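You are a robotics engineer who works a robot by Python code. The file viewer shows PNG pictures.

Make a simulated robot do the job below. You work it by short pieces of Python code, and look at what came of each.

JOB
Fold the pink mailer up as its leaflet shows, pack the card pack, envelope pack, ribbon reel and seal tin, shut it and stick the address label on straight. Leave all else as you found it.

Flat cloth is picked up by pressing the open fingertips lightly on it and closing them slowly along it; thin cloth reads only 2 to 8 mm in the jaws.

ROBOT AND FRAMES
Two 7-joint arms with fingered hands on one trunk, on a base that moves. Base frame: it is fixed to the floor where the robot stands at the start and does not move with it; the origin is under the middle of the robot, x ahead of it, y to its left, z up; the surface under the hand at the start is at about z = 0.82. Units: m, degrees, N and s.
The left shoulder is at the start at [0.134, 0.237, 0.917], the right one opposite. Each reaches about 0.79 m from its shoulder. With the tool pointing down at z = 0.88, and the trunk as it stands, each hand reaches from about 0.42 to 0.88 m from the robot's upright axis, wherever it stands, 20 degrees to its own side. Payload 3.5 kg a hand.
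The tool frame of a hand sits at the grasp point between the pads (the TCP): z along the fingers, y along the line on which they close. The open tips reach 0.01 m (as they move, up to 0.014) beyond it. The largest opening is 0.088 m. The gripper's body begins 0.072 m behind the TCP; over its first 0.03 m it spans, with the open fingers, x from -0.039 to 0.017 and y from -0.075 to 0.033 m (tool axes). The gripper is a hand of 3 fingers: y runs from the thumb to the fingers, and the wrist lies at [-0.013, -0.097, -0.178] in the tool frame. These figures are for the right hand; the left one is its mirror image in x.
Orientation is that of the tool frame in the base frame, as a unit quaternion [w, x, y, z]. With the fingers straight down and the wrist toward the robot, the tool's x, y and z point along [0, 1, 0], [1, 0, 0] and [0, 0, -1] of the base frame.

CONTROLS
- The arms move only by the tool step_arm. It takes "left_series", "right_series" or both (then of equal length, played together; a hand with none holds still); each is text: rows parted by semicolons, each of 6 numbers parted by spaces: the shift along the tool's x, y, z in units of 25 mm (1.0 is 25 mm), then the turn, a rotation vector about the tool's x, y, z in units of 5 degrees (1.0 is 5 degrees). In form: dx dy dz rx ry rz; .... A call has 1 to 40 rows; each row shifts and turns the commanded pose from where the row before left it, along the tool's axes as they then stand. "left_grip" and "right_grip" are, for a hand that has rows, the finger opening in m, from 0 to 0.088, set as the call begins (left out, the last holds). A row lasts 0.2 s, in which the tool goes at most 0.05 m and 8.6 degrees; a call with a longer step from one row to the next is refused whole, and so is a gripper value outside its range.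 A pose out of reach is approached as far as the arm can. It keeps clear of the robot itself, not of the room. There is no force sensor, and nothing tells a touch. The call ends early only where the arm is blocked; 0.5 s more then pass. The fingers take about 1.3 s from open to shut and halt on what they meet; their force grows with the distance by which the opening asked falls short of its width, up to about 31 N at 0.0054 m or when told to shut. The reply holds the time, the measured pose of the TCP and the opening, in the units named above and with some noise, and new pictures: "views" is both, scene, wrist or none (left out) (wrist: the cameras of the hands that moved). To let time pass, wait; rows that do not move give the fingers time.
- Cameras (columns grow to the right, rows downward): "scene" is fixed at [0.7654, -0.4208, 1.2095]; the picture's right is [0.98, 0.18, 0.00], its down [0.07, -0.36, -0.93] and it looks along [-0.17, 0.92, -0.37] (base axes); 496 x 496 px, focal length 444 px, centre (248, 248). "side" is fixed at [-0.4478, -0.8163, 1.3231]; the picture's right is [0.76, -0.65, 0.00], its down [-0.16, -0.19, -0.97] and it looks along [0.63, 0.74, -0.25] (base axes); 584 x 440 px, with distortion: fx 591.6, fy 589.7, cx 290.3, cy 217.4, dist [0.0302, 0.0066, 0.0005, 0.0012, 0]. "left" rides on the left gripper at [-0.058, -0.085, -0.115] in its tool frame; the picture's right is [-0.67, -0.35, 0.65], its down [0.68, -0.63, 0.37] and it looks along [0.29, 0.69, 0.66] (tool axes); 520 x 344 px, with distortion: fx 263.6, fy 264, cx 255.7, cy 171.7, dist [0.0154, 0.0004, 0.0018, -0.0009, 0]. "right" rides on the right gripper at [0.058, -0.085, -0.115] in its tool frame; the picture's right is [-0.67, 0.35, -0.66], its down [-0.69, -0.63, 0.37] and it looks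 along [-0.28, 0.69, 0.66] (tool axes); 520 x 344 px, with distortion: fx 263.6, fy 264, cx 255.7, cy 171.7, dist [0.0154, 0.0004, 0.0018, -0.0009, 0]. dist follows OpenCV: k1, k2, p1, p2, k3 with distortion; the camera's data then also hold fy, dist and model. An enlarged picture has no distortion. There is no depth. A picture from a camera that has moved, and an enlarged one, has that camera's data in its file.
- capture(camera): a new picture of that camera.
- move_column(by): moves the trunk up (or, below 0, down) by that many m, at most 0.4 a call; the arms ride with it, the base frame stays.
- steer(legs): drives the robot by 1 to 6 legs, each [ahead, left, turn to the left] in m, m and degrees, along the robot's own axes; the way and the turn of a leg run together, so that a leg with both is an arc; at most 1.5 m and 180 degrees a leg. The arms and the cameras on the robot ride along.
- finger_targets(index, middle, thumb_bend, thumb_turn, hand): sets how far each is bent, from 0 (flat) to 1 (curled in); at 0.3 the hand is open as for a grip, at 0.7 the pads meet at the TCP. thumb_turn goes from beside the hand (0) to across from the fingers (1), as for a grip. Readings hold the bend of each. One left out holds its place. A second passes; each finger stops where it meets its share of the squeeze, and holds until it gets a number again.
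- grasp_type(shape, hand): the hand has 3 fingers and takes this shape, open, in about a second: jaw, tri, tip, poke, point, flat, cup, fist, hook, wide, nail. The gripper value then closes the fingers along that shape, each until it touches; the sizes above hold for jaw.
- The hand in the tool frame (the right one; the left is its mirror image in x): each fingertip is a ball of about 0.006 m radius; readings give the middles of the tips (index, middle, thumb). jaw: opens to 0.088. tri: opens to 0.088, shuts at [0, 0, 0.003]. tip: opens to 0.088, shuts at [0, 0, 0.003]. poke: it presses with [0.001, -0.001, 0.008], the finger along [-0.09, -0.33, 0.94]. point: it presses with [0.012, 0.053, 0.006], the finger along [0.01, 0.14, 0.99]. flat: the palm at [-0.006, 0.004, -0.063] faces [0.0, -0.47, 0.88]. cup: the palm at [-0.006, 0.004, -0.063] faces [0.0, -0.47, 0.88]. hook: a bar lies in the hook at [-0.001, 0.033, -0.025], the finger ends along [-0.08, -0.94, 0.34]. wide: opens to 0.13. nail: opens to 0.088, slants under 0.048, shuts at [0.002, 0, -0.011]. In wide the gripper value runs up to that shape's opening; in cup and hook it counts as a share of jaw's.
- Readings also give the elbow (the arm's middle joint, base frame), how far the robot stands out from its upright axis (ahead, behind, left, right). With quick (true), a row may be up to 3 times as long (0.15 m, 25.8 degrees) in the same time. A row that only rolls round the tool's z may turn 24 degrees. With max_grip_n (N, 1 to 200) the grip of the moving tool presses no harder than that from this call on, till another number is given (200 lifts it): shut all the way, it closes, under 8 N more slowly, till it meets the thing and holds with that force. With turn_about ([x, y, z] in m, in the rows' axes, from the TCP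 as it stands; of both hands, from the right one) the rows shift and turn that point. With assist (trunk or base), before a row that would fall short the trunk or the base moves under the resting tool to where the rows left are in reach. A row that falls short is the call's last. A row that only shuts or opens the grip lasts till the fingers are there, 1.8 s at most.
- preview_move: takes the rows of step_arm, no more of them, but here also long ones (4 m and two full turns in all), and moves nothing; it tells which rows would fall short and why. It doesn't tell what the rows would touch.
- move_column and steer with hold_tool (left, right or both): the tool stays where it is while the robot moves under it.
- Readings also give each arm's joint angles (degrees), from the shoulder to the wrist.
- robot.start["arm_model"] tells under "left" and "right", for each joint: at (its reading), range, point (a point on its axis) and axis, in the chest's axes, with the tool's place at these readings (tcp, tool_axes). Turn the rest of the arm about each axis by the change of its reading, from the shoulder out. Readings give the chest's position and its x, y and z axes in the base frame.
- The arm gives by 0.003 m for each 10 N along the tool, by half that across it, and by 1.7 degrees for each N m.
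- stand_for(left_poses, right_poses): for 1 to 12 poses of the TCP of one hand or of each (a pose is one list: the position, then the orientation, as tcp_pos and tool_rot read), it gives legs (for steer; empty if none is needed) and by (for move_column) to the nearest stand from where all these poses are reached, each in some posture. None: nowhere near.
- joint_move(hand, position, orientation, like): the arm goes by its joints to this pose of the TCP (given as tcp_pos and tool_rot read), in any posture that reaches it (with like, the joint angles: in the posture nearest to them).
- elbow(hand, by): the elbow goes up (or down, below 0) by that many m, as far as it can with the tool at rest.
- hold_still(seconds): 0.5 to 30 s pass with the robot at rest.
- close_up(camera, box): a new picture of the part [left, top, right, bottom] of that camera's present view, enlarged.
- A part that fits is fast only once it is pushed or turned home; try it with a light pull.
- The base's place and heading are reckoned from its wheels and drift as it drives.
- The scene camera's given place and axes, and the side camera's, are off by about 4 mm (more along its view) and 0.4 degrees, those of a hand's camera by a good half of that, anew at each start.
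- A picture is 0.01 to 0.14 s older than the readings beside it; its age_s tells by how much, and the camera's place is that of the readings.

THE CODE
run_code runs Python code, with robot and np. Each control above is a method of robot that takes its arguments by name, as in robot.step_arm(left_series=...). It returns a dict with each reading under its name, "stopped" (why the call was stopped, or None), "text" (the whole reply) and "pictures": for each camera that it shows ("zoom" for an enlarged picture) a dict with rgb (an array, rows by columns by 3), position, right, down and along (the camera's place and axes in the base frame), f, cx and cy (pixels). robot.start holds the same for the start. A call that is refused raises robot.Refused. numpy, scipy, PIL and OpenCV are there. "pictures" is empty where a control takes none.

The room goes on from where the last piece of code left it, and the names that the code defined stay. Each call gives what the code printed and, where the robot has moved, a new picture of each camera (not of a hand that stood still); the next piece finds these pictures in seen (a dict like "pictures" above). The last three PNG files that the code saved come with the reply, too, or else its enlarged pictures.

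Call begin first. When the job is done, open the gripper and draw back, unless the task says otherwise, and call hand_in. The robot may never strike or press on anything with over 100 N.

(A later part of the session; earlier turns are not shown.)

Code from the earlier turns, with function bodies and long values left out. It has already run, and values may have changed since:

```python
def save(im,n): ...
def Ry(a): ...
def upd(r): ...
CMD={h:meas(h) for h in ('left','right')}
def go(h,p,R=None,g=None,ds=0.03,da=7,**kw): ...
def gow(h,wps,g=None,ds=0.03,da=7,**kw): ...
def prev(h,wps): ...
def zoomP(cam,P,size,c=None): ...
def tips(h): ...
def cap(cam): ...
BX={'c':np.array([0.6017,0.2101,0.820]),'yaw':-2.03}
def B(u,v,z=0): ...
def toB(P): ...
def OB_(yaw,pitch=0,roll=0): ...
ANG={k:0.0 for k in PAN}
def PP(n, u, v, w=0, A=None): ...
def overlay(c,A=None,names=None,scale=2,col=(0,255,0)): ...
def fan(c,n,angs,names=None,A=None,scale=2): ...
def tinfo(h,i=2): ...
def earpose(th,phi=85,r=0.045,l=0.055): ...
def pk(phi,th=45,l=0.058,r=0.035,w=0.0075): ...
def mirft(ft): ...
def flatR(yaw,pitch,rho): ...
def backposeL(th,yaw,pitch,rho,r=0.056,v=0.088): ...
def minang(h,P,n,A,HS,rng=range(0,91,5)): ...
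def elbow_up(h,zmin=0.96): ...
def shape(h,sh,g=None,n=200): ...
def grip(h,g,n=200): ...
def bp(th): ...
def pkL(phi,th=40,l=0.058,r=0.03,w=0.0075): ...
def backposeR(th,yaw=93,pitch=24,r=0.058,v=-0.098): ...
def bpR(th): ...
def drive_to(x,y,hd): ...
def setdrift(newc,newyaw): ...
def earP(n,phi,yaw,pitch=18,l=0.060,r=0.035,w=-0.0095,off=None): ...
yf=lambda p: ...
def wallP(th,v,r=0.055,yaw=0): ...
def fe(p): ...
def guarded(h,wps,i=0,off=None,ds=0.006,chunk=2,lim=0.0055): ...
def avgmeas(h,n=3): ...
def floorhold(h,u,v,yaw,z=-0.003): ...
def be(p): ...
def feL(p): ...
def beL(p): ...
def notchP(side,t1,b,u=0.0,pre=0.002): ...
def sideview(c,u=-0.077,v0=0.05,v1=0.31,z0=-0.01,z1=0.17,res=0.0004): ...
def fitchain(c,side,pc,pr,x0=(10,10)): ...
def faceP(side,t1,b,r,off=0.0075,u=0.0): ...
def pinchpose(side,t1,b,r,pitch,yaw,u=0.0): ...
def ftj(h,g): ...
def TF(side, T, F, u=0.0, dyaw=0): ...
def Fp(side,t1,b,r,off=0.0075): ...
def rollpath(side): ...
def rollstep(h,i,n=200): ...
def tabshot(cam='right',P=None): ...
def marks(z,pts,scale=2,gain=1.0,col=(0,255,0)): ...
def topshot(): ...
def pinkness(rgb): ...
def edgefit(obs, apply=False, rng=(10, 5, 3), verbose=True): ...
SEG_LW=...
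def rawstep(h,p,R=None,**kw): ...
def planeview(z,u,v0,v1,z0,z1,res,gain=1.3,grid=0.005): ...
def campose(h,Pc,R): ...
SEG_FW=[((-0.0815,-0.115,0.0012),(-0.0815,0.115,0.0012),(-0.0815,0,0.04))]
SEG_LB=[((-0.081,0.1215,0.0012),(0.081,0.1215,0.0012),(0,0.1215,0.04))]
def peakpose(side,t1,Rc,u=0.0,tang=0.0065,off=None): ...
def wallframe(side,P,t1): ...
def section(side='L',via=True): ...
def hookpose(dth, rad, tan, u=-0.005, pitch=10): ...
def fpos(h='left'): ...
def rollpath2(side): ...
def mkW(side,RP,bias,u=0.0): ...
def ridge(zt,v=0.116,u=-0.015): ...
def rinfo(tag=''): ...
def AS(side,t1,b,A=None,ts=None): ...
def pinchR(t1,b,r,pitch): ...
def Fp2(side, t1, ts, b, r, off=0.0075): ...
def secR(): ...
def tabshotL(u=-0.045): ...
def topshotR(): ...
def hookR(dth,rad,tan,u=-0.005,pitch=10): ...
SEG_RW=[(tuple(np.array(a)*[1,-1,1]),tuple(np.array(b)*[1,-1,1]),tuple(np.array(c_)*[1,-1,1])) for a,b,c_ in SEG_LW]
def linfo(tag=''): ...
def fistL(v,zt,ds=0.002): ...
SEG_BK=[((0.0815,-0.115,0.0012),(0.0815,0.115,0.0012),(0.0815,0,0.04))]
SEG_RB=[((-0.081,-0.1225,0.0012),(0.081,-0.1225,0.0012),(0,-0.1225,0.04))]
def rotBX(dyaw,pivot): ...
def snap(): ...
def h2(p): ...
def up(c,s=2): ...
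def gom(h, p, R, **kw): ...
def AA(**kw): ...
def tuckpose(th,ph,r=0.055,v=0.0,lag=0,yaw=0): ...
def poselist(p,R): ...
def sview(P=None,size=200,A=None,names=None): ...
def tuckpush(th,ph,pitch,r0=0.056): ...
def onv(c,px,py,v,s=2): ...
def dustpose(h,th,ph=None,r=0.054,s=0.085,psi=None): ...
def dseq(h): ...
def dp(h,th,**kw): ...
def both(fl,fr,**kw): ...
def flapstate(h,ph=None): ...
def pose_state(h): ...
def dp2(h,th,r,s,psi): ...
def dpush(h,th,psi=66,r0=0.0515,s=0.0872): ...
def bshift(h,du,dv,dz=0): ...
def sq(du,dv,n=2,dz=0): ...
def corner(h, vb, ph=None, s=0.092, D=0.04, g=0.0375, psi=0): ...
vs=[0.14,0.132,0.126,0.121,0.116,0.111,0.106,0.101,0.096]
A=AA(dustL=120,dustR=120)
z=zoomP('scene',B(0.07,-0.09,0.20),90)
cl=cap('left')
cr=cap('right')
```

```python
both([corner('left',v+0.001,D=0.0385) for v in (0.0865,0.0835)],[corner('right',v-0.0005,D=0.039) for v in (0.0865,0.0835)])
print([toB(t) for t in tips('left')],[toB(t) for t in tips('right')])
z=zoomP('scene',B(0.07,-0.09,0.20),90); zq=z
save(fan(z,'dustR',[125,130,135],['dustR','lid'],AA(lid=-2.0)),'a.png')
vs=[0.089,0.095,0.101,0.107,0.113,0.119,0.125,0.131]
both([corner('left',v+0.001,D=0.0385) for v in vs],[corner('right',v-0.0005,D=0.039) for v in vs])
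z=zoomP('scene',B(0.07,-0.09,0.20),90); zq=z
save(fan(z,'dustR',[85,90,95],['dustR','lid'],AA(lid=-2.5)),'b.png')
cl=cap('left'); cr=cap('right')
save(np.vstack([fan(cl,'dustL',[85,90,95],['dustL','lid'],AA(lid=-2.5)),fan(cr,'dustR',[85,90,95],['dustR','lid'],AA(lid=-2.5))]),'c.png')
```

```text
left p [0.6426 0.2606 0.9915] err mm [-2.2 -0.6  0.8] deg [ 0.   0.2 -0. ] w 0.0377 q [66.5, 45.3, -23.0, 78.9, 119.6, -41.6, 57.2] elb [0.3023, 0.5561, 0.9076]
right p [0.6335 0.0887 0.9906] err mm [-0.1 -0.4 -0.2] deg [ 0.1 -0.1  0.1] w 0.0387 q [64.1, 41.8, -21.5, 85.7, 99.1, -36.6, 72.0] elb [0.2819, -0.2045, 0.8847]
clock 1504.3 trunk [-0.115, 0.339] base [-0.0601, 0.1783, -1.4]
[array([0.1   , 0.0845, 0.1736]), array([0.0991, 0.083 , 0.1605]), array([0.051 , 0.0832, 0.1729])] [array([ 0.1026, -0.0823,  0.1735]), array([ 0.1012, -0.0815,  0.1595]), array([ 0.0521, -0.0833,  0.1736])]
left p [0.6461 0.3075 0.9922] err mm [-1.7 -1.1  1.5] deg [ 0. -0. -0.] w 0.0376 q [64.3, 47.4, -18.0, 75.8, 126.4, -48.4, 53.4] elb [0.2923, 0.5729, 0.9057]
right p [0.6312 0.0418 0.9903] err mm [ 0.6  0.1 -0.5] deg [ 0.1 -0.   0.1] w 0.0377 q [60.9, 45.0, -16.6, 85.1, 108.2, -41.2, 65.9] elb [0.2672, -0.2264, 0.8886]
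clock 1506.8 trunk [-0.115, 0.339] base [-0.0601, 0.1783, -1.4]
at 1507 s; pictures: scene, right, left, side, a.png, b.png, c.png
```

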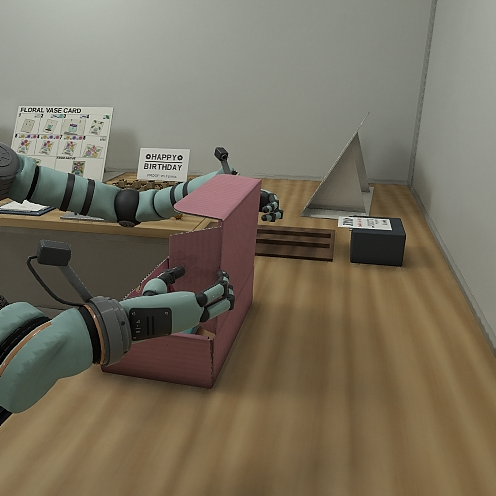

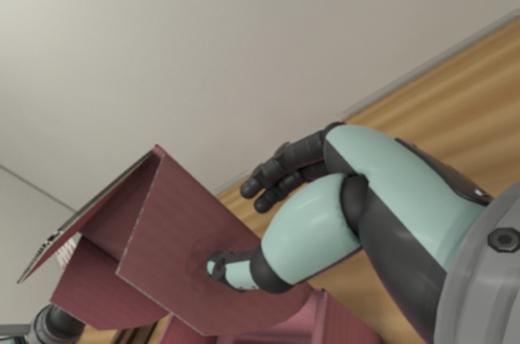

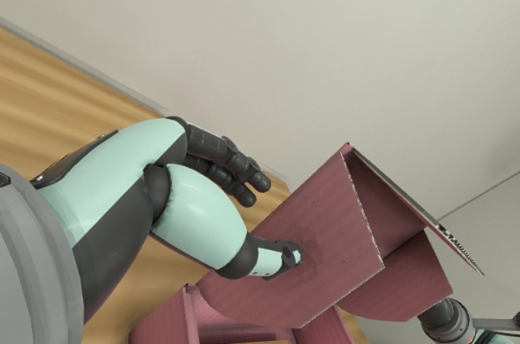

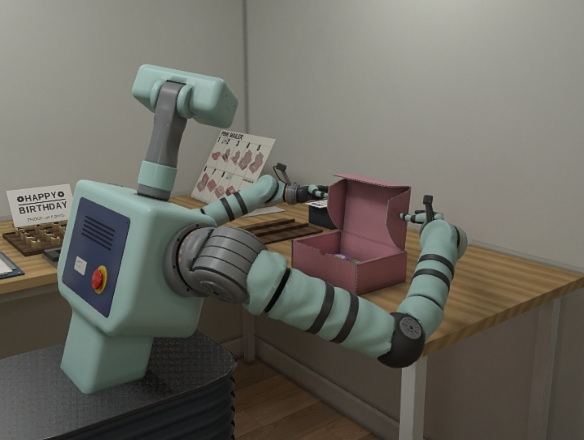

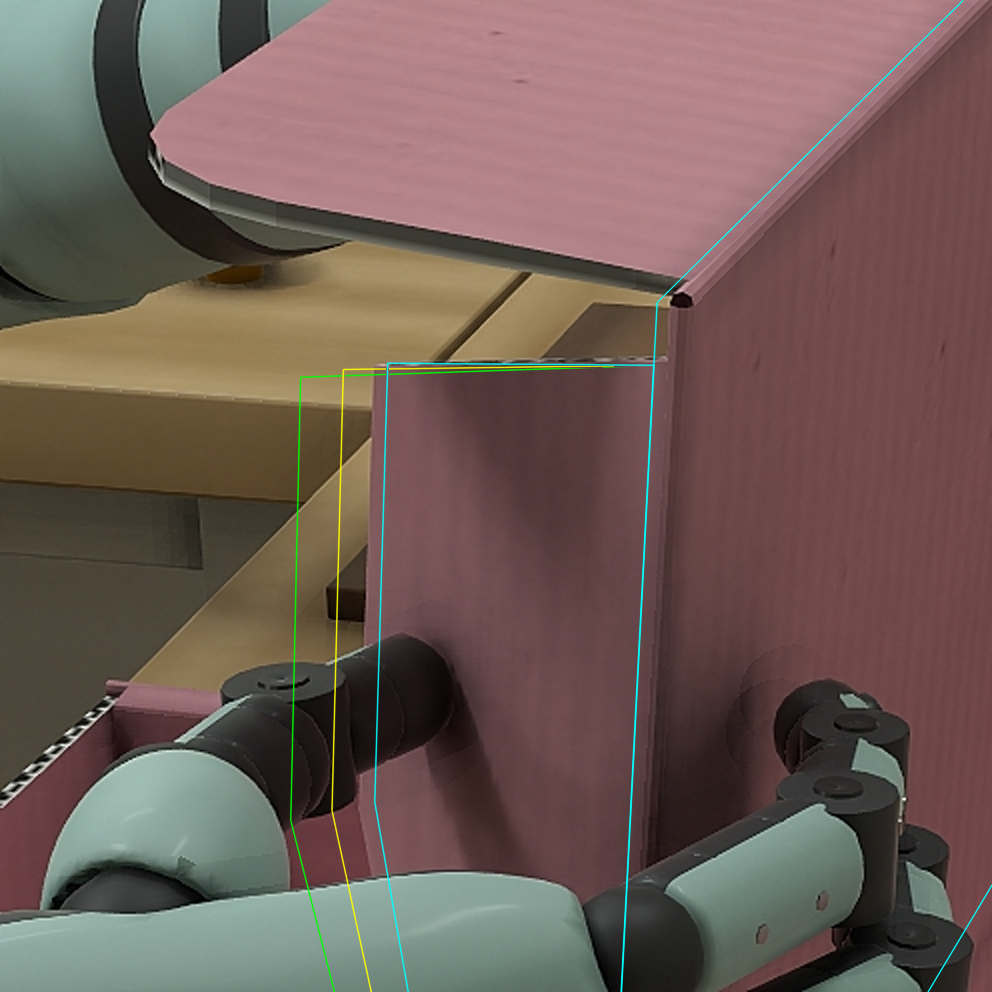

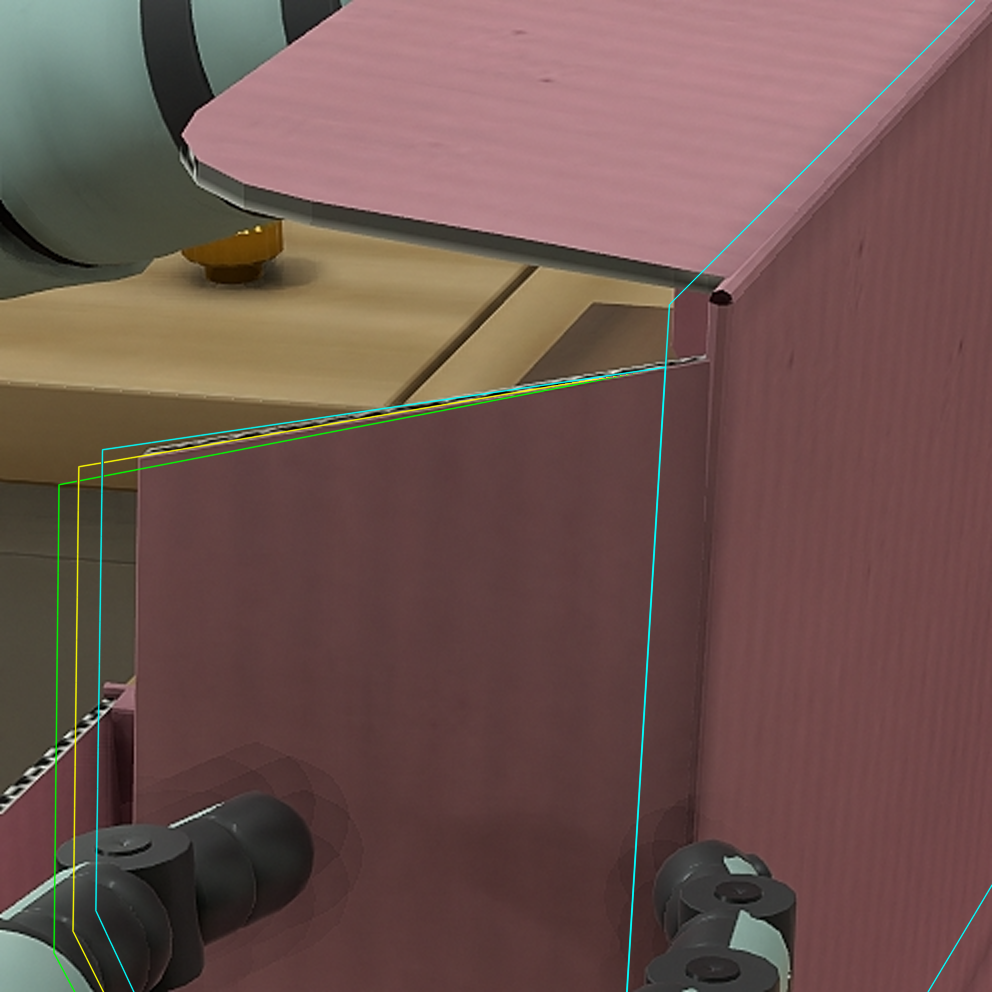

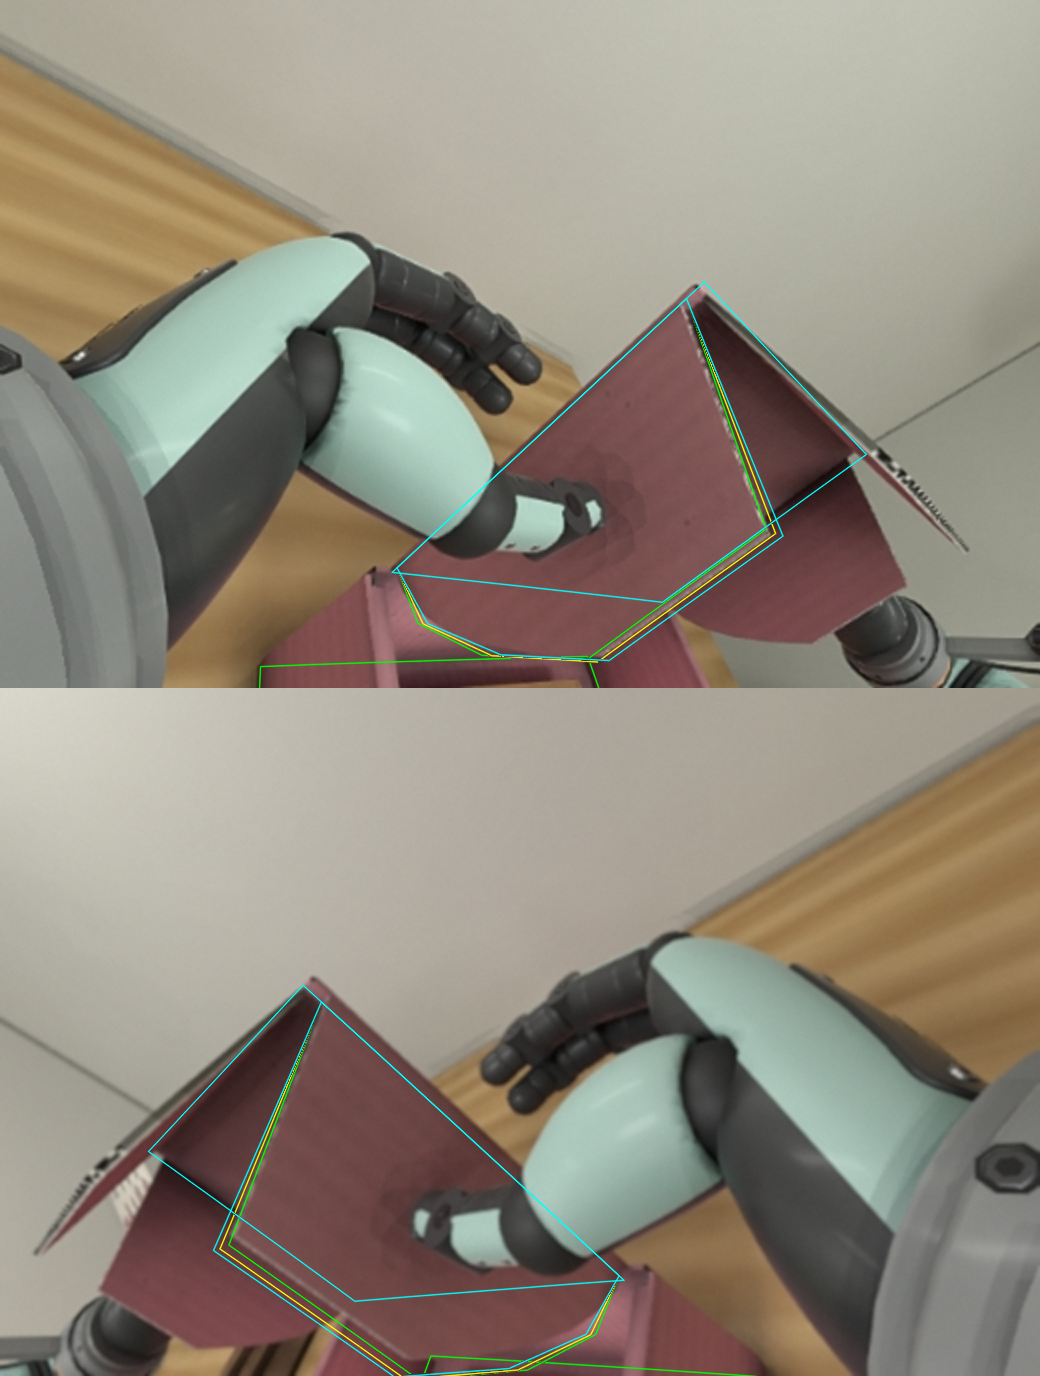

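```python
both([corner('left',v) for v in (0.15,0.17,0.19)],[corner('right',v) for v in (0.15,0.17,0.19)])
gow('right',[(B(0.0,-0.25,0.21),CMD['right'][1]),(B(-0.06,-0.20,0.27),OB_(40,10))],ds=0.025)
ANG.update(dustL=90.5,dustR=91)
zs=zoomP('scene',B(0.02,-0.05,0.04),200)
e=edgefit([(zs,SEG_BK+SEG_RB+SEG_RW)],apply=True,rng=(8,8,4))
import cv2
HM=np.array([(0,140),(170,105),(280,170),(312,255),(235,292),(160,260),(95,344),(0,344)],np.int32)
CAMT={'left':(np.array([-0.058,-0.085,-0.115]),np.array([[-0.67,-0.35,0.65],[0.68,-0.63,0.37],[0.29,0.69,0.66]])),'right':(np.array([0.058,-0.085,-0.115]),np.array([[-0.67,0.35,-0.66],[-0.69,-0.63,0.37],[-0.28,0.69,0.66]]))}
def viewscore(h,P,R,pts):
    o,M=CAMT[h]; q=((pts-P)@R-o)@M.T
    if (q[:,2]<0.03).any(): return -999
    px=255.7+263.6*q[:,0]/q[:,2]; py=171.7+264*q[:,1]/q[:,2]
    if h=='right': px=511.4-px
    m=min(px.min(),520-px.max(),py.min(),344-py.max())
    m2=min(-cv2.pointPolygonTest(HM,(float(a),float(b)),True) for a,b in zip(px,py))
    return min(m,m2)
kp=np.array([B(0.06,0.115,0.077),B(0,0.115,0.077),B(-0.08,0.115,0.077),B(-0.08,0.03,0.077),B(-0.06,0.105,0.15),B(-0.08,0.12,0.03)])
res=[]
for u in (-0.08,-0.04,0,0.04):
  for v in (0.2,0.24,0.28):
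    for zz in (0.08,0.12,0.16):
      for yaw in range(-90,31,15):
        for pitch in (-15,0,15,30,45):
          for roll in (-30,0,30):
            R=OB_(yaw,pitch,roll); s_=viewscore('left',B(u,v,zz),R,kp)
            if s_>8: res.append((round(s_,1),u,v,zz,yaw,pitch,roll))
res.sort(reverse=True); print(len(res)); print(res[:15]); print([r for r in res if r[6]==0 and r[2]<=0.24][:15])
save(sview(A=ANG,names=['lid','tuck','sideR','dustR']),'b.png')
```

```text
left p [0.6482 0.3668 0.9933] err mm [-1.7  0.2  2.4] deg [ 0. -0. -0.] w 0.0378 q [62.6, 50.0, -12.5, 70.4, 134.4, -57.7, 49.7] elb [0.2871, 0.587, 0.908]
right p [ 0.6263 -0.0169  0.9902] err mm [ 0.3  0.7 -0.7] deg [ 0.1 -0.   0.1] w 0.0377 q [57.2, 48.2, -10.0, 82.5, 118.7, -48.5, 59.5] elb [0.252, -0.2464, 0.885]
clock 1507.9 trunk [-0.115, 0.339] base [-0.0601, 0.1783, -1.4]
right p [ 0.4886 -0.0167  1.0907] err mm [-0.6 -0.1  0.7] deg [ 0.  -0.2 -0.1] w 0.0377 q [91.7, 71.8, -26.6, 105.5, 120.8, -100.2, 50.3] elb [0.2561, -0.2844, 1.0711]
clock 1512.2 trunk [-0.115, 0.339] base [-0.0601, 0.1783, -1.4]
edgefit n 59 shift mm [1.9 0.3] dyaw 0.92 med res 0.18
{'c': array([0.5634, 0.1795, 0.82  ]), 'yaw': np.float64(-2.6403744793140227)}
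424
[(64.8, 0, 0.28, 0.16, -30, -15, -30), (np.float64(62.5), -0.08, 0.24, 0.16, 0, -15, -30), (np.float64(59.4), -0.08, 0.28, 0.16, -15, -15, -30), (59.1, 0.04, 0.28, 0.16, -90, 45, 30), (np.float64(58.3), -0.08, 0.24, 0.12, -15, 0, -30), (57.2, -0.04, 0.28, 0.16, -30, -15, -30), (np.float64(55.4), -0.04, 0.28, 0.16, -15, -15, -30), (np.float64(53.7), 0, 0.24, 0.12, -30, -15, -30), (np.float64(52.1), 0, 0.28, 0.16, -75, 45, 30), (np.float64(52.1), -0.08, 0.28, 0.16, -15, 0, -30), (np.float64(51.8), -0.04, 0.24, 0.12, -15, -15, -30), (51.1, -0.08, 0.2, 0.12, 0, -15, -30), (51.0, -0.04, 0.24, 0.16, -15, -15, -30), (50.9, -0.08, 0.24, 0.16, -15, -15, -30), (np.float64(50.5), 0.04, 0.28, 0.16, -45, -15, -30)]
[(np.float64(48.4), -0.08, 0.2, 0.16, -15, 0, 0), (43.7, -0.08, 0.24, 0.16, -30, 15, 0), (np.float64(37.7), -0.08, 0.2, 0.16, -15, -15, 0), (np.float64(36.0), -0.08, 0.24, 0.12, -30, 30, 0), (np.float64(34.4), -0.08, 0.2, 0.12, -15, 15, 0), (32.4, -0.08, 0.24, 0.16, -45, 45, 0), (30.6, -0.04, 0.2, 0.16, -30, 0, 0), (np.float64(30.5), -0.04, 0.2, 0.16, -30, -15, 0), (np.float64(29.3), -0.08, 0.24, 0.16, -30, 30, 0), (np.float64(28.8), -0.04, 0.24, 0.16, -45, 30, 0), (28.5, -0.08, 0.2, 0.16, -30, -15, 0), (28.1, -0.08, 0.2, 0.12, -30, 45, 0), (27.9, 0, 0.2, 0.16, -90, 45, 0), (27.6, -0.04, 0.2, 0.12, -30, 15, 0), (27.4, -0.08, 0.2, 0.16, -30, 30, 0)]
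at 1512 s; pictures: scene, right, left, side, b.png
```

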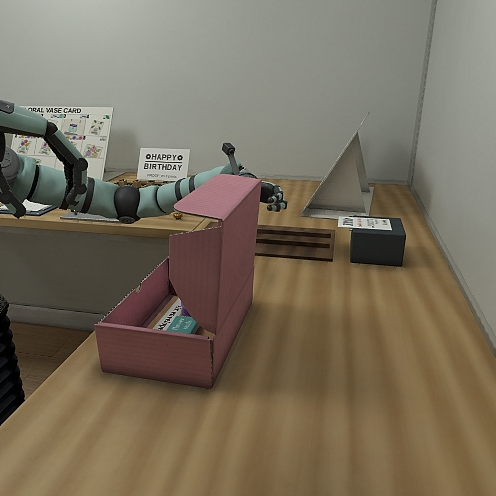

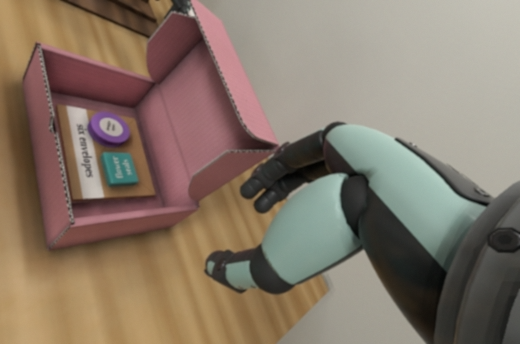

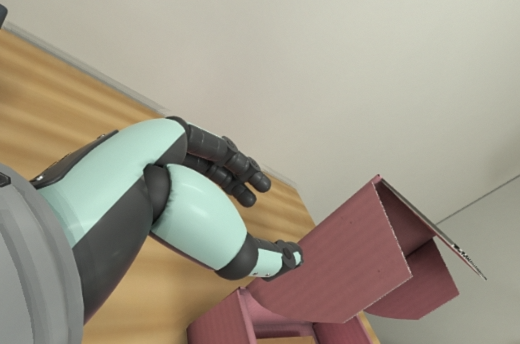

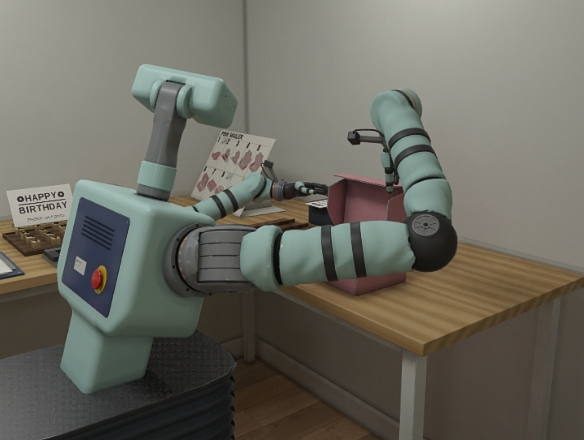

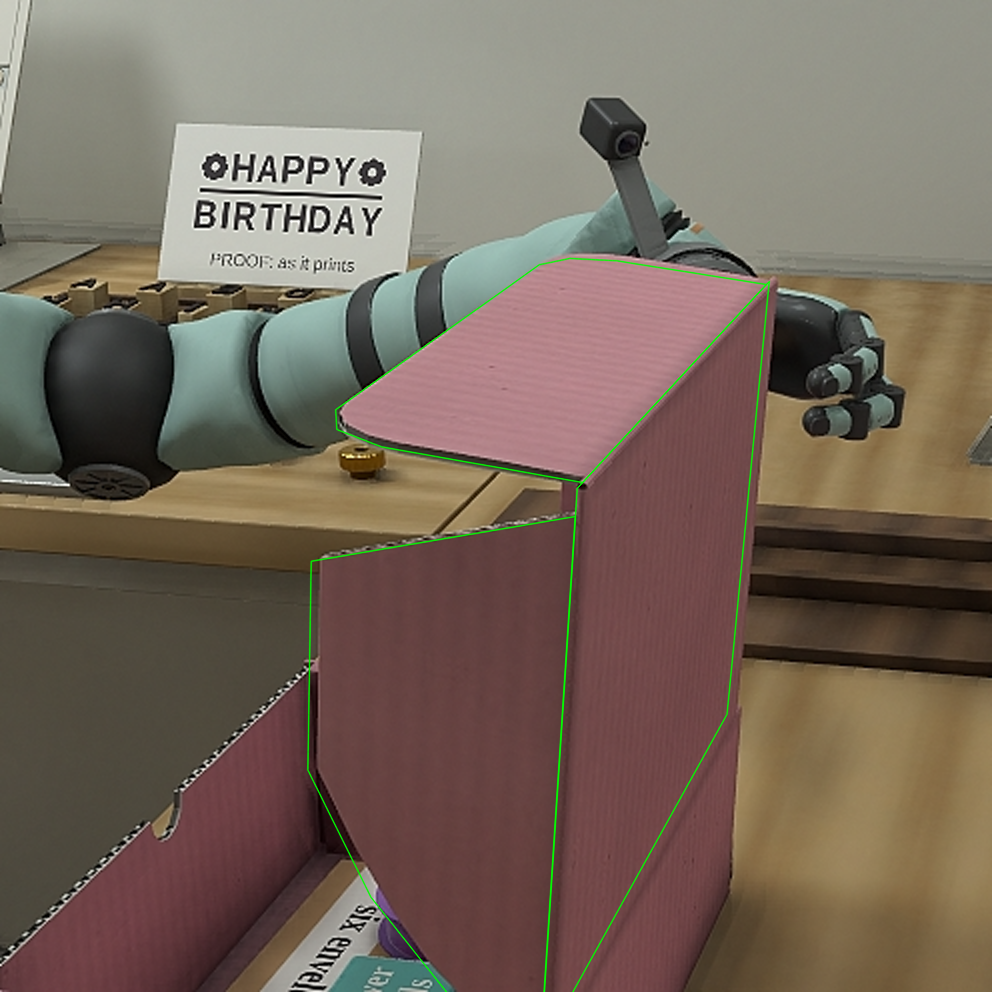

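```python
wl=[(B(0.03,0.23,0.19),CMD['left'][1]),(B(-0.08,0.24,0.16),OB_(-30,15,0))]
prev('left',wl)
gow('left',wl,ds=0.025)
def closep(ph,th=111,a=0.02,rt=0.040,v=0.0,back=0.0,dn=0.0):
    A=AA(lid=ph,tuck=th)
    F=PP('lid',0.31-a,v,-0.0068,A); T=PP('tuck',0.31+rt,v,-0.0068,A)
    y=(F-T); L=np.linalg.norm(y); y=y/L
    x=B(0,1,0)-B(0,0,0); z=np.cross(x,y)
    R=np.column_stack([x,y,z])
    return ((F+T)/2-R@np.array([0,dn,0.003+back]),R),L-0.0125
for th in (89,100,111): 
    (P,R),g=closep(-2.5,th); print(th,toB(P),np.degrees(np.arctan2((toB(P+R[:,2])-toB(P))[0],-R[2,2])),g)
(P0,R0),g0=closep(-2.5,back=0.05)
wr=[(B(-0.02,-0.06,0.31),OB_(10,0)),(P0,R0)]
prev('right',wr+[closep(p)[0] for p in (-2.5,20,45,65,78)])
save(overlay(cap('left'),ANG,['lid','tuck','dustL','sideL','front']),'a.png')
```

```text
every row is in reach
left fingertips at the last pose, as now bent (base frame): [[0.512, 0.404, 0.985], [0.52, 0.417, 0.985], [0.473, 0.436, 0.972]]
left p [0.4943 0.4231 0.9806] err mm [-0.2  0.1  0.6] deg [-0.1 -0.1 -0.1] w 0.038 q [52.4, 83.8, -8.3, 118.7, 105.1, -73.8, 37.8] elb [0.19, 0.6877, 1.0104]
clock 1516.6 trunk [-0.115, 0.339] base [-0.0601, 0.1783, -1.4]
89 [ 0.0815 -0.      0.23  ] -35.50296002141901 0.04167255366880854
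100 [0.0805 0.     0.2264] -27.632195906358113 0.03882548125114385
111 [ 0.0801 -0.      0.2227] -19.462166905404658 0.0356044153557985
right hand would fall short: row 2, 3 (row 2: the arm is stretched; short by 0.058 m and 9.0 degrees; another posture of the arm reaches the last pose; with assist the robot looks for a place from which the rows are in reach)
right fingertips at the last pose, as now bent (base frame): [[0.519, 0.187, 0.938], [0.519, 0.173, 0.938], [0.495, 0.183, 0.894]]
at 1517 s; pictures: scene, left, side, a.png
```

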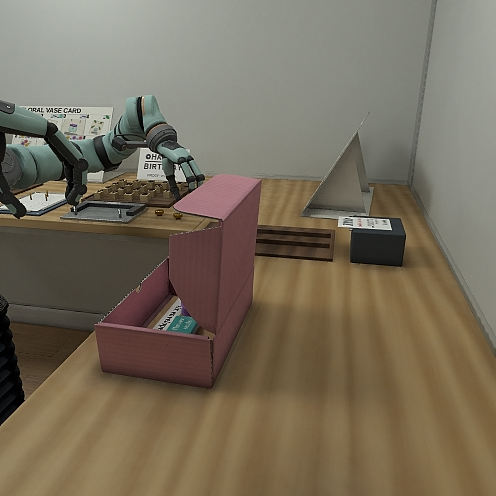

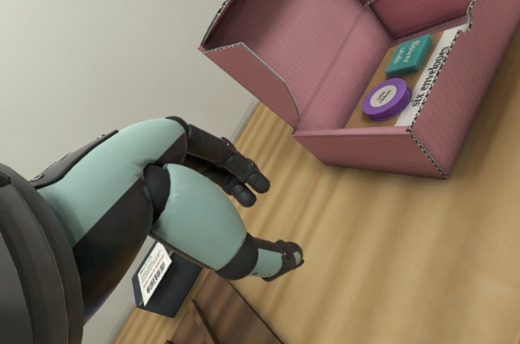

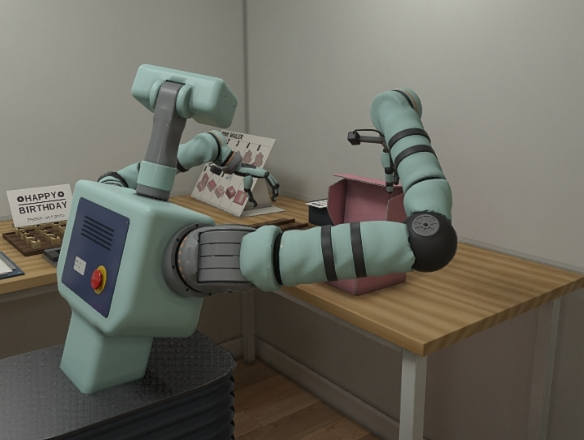

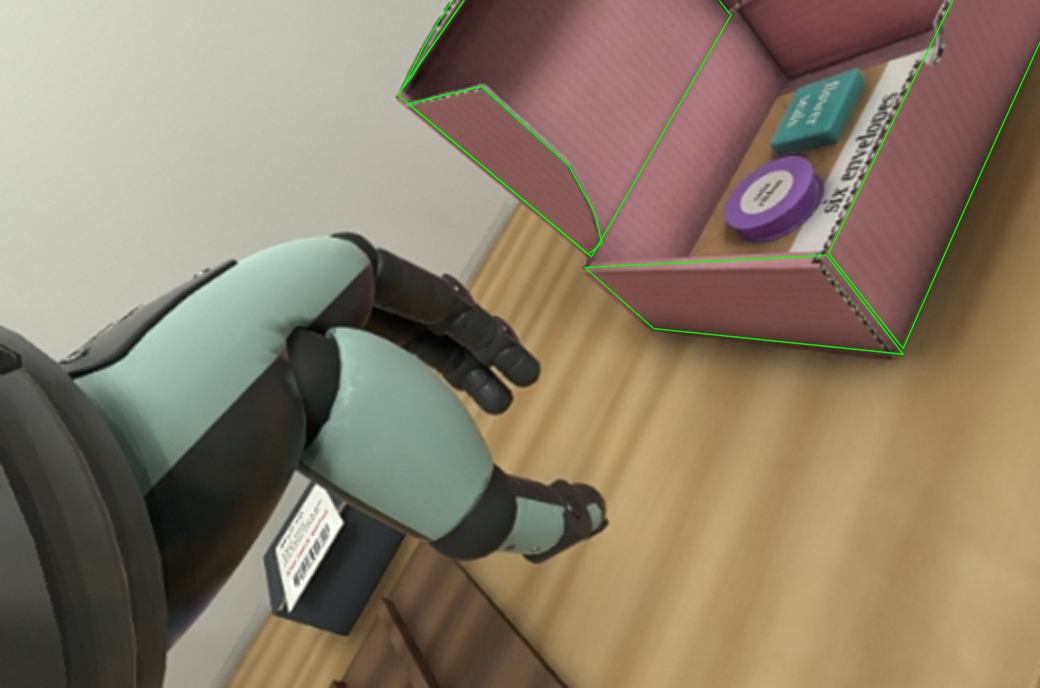

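```python
kw=dict(a=0.016,v=-0.01)
ps=[closep(-2.5,back=0.035,**kw)[0]]+[closep(p,**kw)[0] for p in (-2.5,20,45,65,78)]+[(B(-0.06,0,0.085),OB_(0,30))]
print(robot.stand_for(right_poses=[poselist(*w) for w in ps],left_poses=[poselist(*CMD['left'])])['text'])
prev('right',[(B(-0.02,-0.06,0.29),OB_(10,0))]+ps)
```

```text
legs: [[0.15, 0.075, 0.0]]
by: 0.1
right hand would fall short: row 2, 3 (row 2: the arm is stretched; short by 0.035 m and 5.0 degrees; another posture of the arm reaches the last pose; with assist the robot looks for a place from which the rows are in reach)
right fingertips at the last pose, as now bent (base frame): [[0.528, 0.187, 0.914], [0.527, 0.173, 0.913], [0.484, 0.184, 0.889]]
at 1517 s; pictures: scene, side
```

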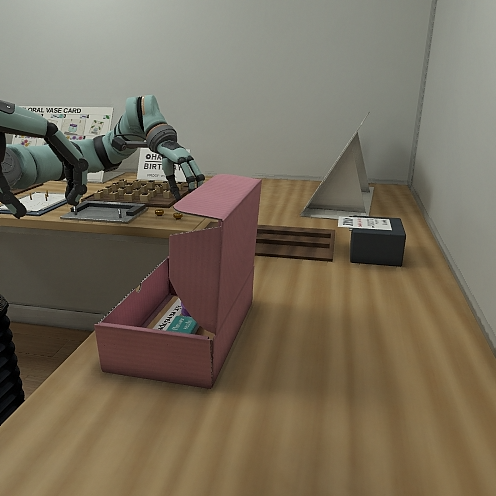

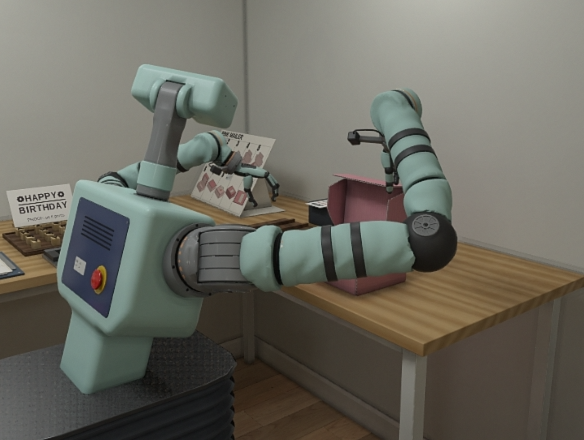

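```python
def lfit(n=3):
    es=[]
    for i in range(n):
        upd(robot.hold_still(seconds=0.5))
        es.append(edgefit([(cap('left'),SEG_LB+SEG_LW+SEG_FW)],apply=False,verbose=False))
    es=np.array(es); print(np.round(es*[1000,1000,1],2)); return es.mean(0)
e0=lfit()
drive_to(0.02,0.185,-2.5)
go('left',B(-0.08,0.24,0.16),OB_(-30,15,0))
e1=lfit()
print(e1-e0)
prev('right',[(B(-0.02,-0.06,0.29),OB_(10,0))]+ps)
```

```text
[[ 3.25 -0.06 -0.51]
 [ 3.22 -0.15 -0.48]
 [ 3.2  -0.17 -0.54]]
None  [0.0181, 0.1866, -2.5]
left p [0.4936 0.4232 0.9826] err mm [-0.9  0.2  2.6] deg [-0.2 -0.2 -0. ] w 0.038 q [22.8, 89.5, 22.5, 134.0, 107.9, -72.8, 45.5] elb [0.213, 0.7143, 1.0233]
clock 1521.2 trunk [-0.115, 0.339] base [0.018, 0.1866, -2.5]
[[ 4.36 -1.19 -0.45]
 [ 4.34 -1.08 -0.56]
 [ 4.28 -0.95 -0.46]]
[ 0.0011 -0.0009  0.0203]
right hand would fall short: row 6, 7, 8 (row 6: joint 6, 7 at its end (1 is at the shoulder); short by 0.026 m and 10.0 degrees; another posture of the arm reaches the last pose; with assist the robot looks for a place from which the rows are in reach)
right fingertips at the last pose, as now bent (base frame): [[0.526, 0.186, 0.915], [0.525, 0.172, 0.914], [0.482, 0.183, 0.889]]
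at 1523 s; pictures: scene, right, side
```

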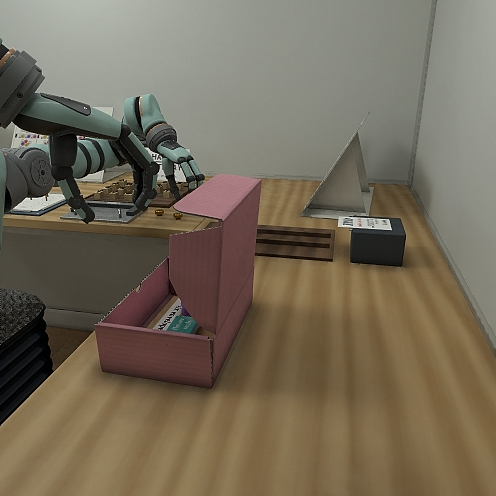

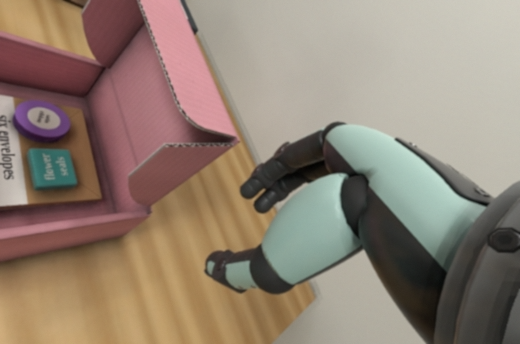

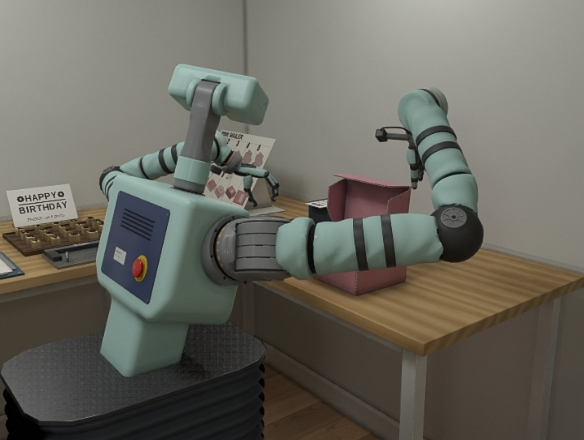

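```python
setdrift(B(0.002,-0.0007,0),BX['yaw'])
def closeq(ph,sw=25,**k):
    (P,R),g=closep(ph,**k)
    return P,R@Ry(sw)
for sw in (15,30,45):
    ps=[closeq(-2.5,sw,back=0.035,**kw)]+[closeq(p,sw,**kw) for p in (-2.5,20,45,65,78)]+[(B(-0.06,0,0.085),OB_(0,30)@Ry(sw))]
    print(sw, np.round(toB(ps[3][0]+ps[3][1][:,2])-toB(ps[3][0]),2))
    prev('right',[(B(-0.02,-0.06,0.29),OB_(10,0))]+ps)
```

```text
{'t': array([0.002 , 0.0046, 0.    ]), 'yaw': np.float64(0.4365734674070395), 'c': array([0.6, 0.2, 0. ])}
15 [ 0.52  0.26 -0.81]
every row is in reach
right fingertips at the last pose, as now bent (base frame): [[0.527, 0.186, 0.916], [0.529, 0.173, 0.912], [0.484, 0.183, 0.89]]
30 [ 0.47  0.5  -0.73]
every row is in reach
right fingertips at the last pose, as now bent (base frame): [[0.526, 0.186, 0.917], [0.53, 0.175, 0.91], [0.484, 0.184, 0.89]]
45 [ 0.38  0.71 -0.59]
every row is in reach
right fingertips at the last pose, as now bent (base frame): [[0.525, 0.186, 0.918], [0.53, 0.177, 0.909], [0.484, 0.185, 0.89]]
at 1523 s; pictures: scene, side
```

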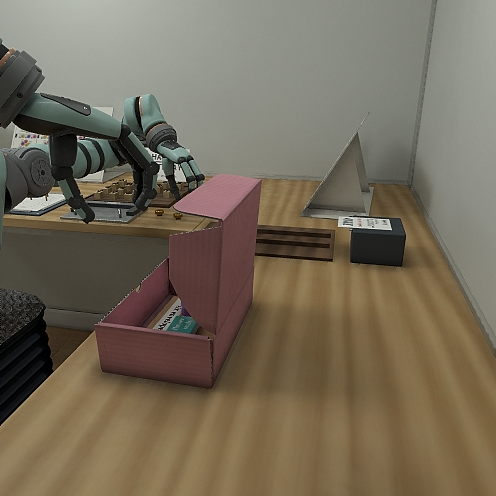

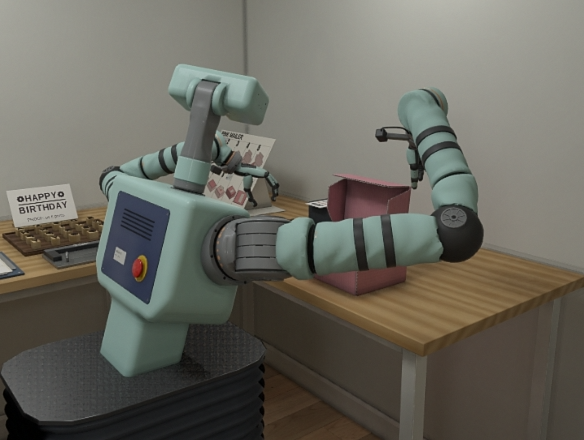

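```python
SW=22; kw=dict(a=0.018,v=0.0)
gC=closep(-2.5,**kw)[1]; print(gC)
PH0=-3.0
wr=[(B(-0.02,-0.08,0.29),OB_(10,0)@Ry(10)),closeq(PH0,SW,back=0.05,dn=-0.006,**kw),closeq(PH0,SW,back=0.017,dn=-0.006,**kw)]
prev('right',wr+[closeq(p,SW,**kw) for p in (-2.5,20,45,65,78)])
gow('right',wr[:2],g=gC,ds=0.025,max_grip_n=200)
gow('right',wr[2:],ds=0.008)
print([toB(t) for t in tips('right')])
save(sview(A=ANG,names=['lid','tuck','sideR','dustR']),'a.png')
save(overlay(cap('right'),ANG,['lid','tuck']),'b.png')
```

```text
0.03514430984965257
every row is in reach
right fingertips at the last pose, as now bent (base frame): [[0.515, 0.187, 0.94], [0.52, 0.174, 0.938], [0.495, 0.183, 0.895]]
right p [0.6656 0.1754 1.0884] err mm [-1.9  1.4 -1.2] deg [-0.2 -0.1  0.1] w 0.0359 q [122.6, 32.5, -55.7, 51.1, 122.6, -110.0, 93.8] elb [0.419, -0.0655, 1.1399]
clock 1525.9 trunk [-0.115, 0.339] base [0.0181, 0.1866, -2.5]
right p [0.6558 0.1749 1.0579] err mm [-1.7  0.4 -0.2] deg [-0.  -0.2  0.1] w 0.0361 q [117.9, 36.0, -56.3, 61.9, 120.5, -106.7, 97.7] elb [0.421, -0.0908, 1.1226]
clock 1527.3 trunk [-0.115, 0.339] base [0.0181, 0.1866, -2.5]
[array([0.1133, 0.0054, 0.2301]), array([ 0.112 , -0.0074,  0.225 ]), array([0.0679, 0.0013, 0.2435])]
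at 1527 s; pictures: scene, right, side, a.png, b.png
```

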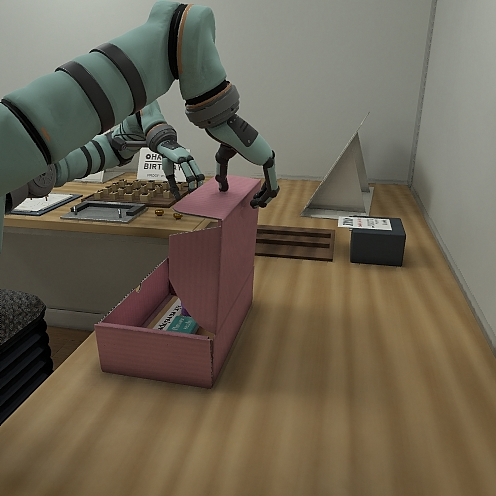

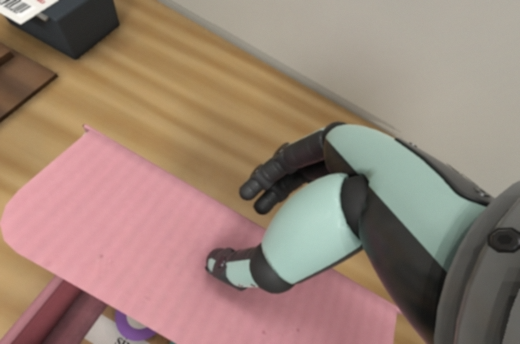

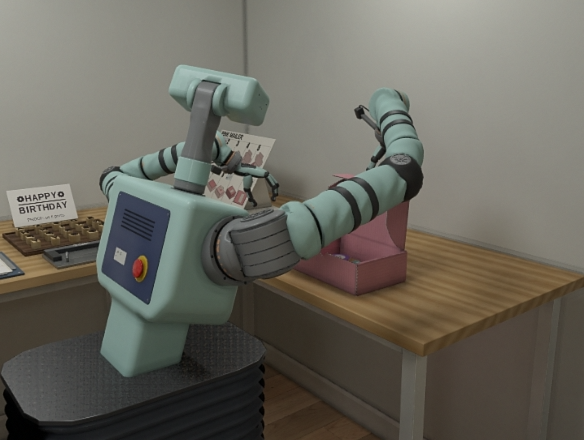

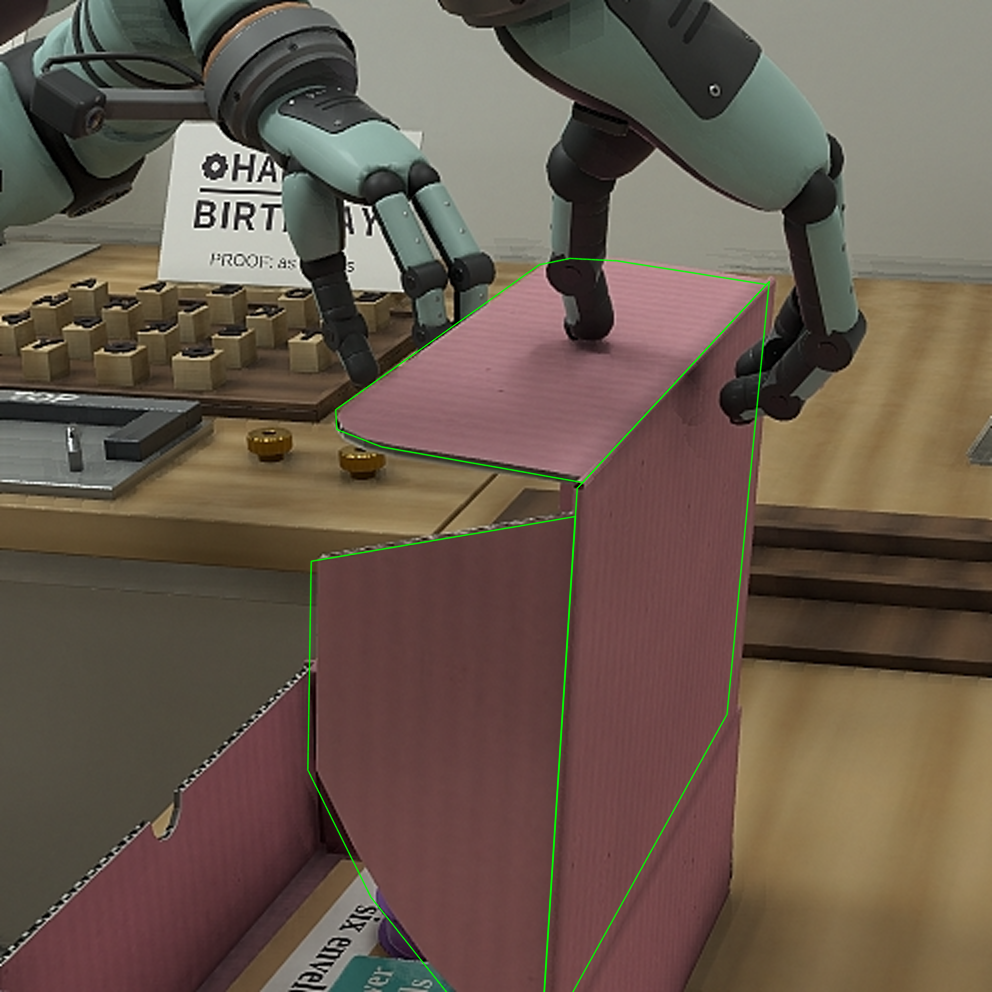

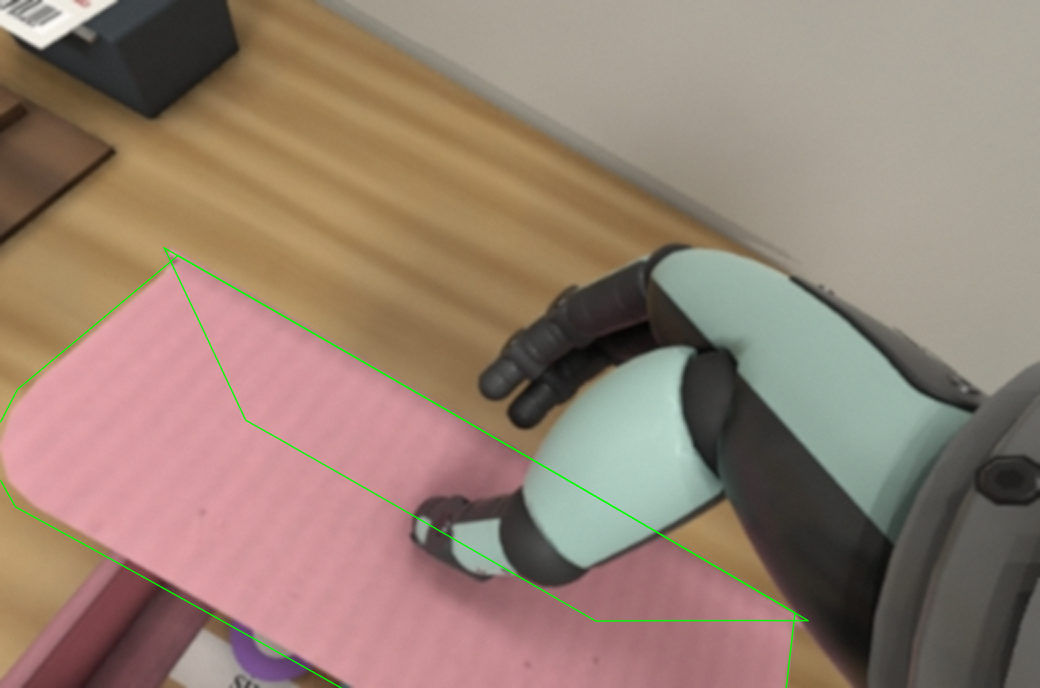

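```python
def shat(ph): 
    A=AA(lid=ph); return (PP('lid',0.31,0,0,A)-PP('lid',0.155,0,0,A))/0.155
def closes(ph,ds=0.0,**k):
    k2=dict(kw); k2.update(k)
    P,R=closeq(ph,SW,**k2); return P+ds*shat(ph),R
gow('right',[closes(PH0,0.017)],ds=0.004)
gow('right',[closes(PH0,0.0)],ds=0.005)
print([toB(t) for t in tips('right')])
save(sview(A=AA(tuck=111,lid=PH0),names=['lid','tuck','sideR','dustR']),'a.png')
gow('right',[closes(p) for p in (0,4,8,12,16,20,24)],ds=0.012,da=5)
A=AA(tuck=111,lid=24)
save(sview(B(0.0,0,0.14),240,A=A,names=['lid','tuck','sideR','dustR','back']),'b.png')
save(overlay(cap('left'),A,['lid','tuck','dustL','sideL','front']),'c.png')
```

```text
right p [0.6469 0.1757 1.0597] err mm [-1.4  0.8 -0.9] deg [ 0.1 -0.1  0.1] w 0.0361 q [117.9, 37.3, -56.5, 65.1, 121.4, -107.1, 99.9] elb [0.42, -0.0944, 1.1238]
clock 1528.2 trunk [-0.115, 0.339] base [0.0181, 0.1866, -2.5]
right p [0.6447 0.1755 1.0427] err mm [-2.   0.5 -1. ] deg [-0.1  0.1  0.2] w 0.0371 q [115.9, 38.0, -56.7, 67.9, 119.9, -105.4, 100.4] elb [0.422, -0.1056, 1.1147]
clock 1529.4 trunk [-0.115, 0.339] base [0.0181, 0.1866, -2.5]
[array([0.1022, 0.0055, 0.2148]), array([ 0.1008, -0.0073,  0.2098]), array([0.0537, 0.0015, 0.2278])]
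right p [0.5792 0.1781 1.0277] err mm [-1.5  0.1  0.7] deg [ 0.1 -0.2  0.1] w 0.0343 q [110.2, 50.6, -58.6, 112.0, 90.0, -96.6, 122.8] elb [0.4049, -0.1724, 1.0985]
clock 1531.3 trunk [-0.115, 0.339] base [0.0181, 0.1866, -2.5]
at 1531 s; pictures: scene, right, side, a.png, b.png, c.png
```

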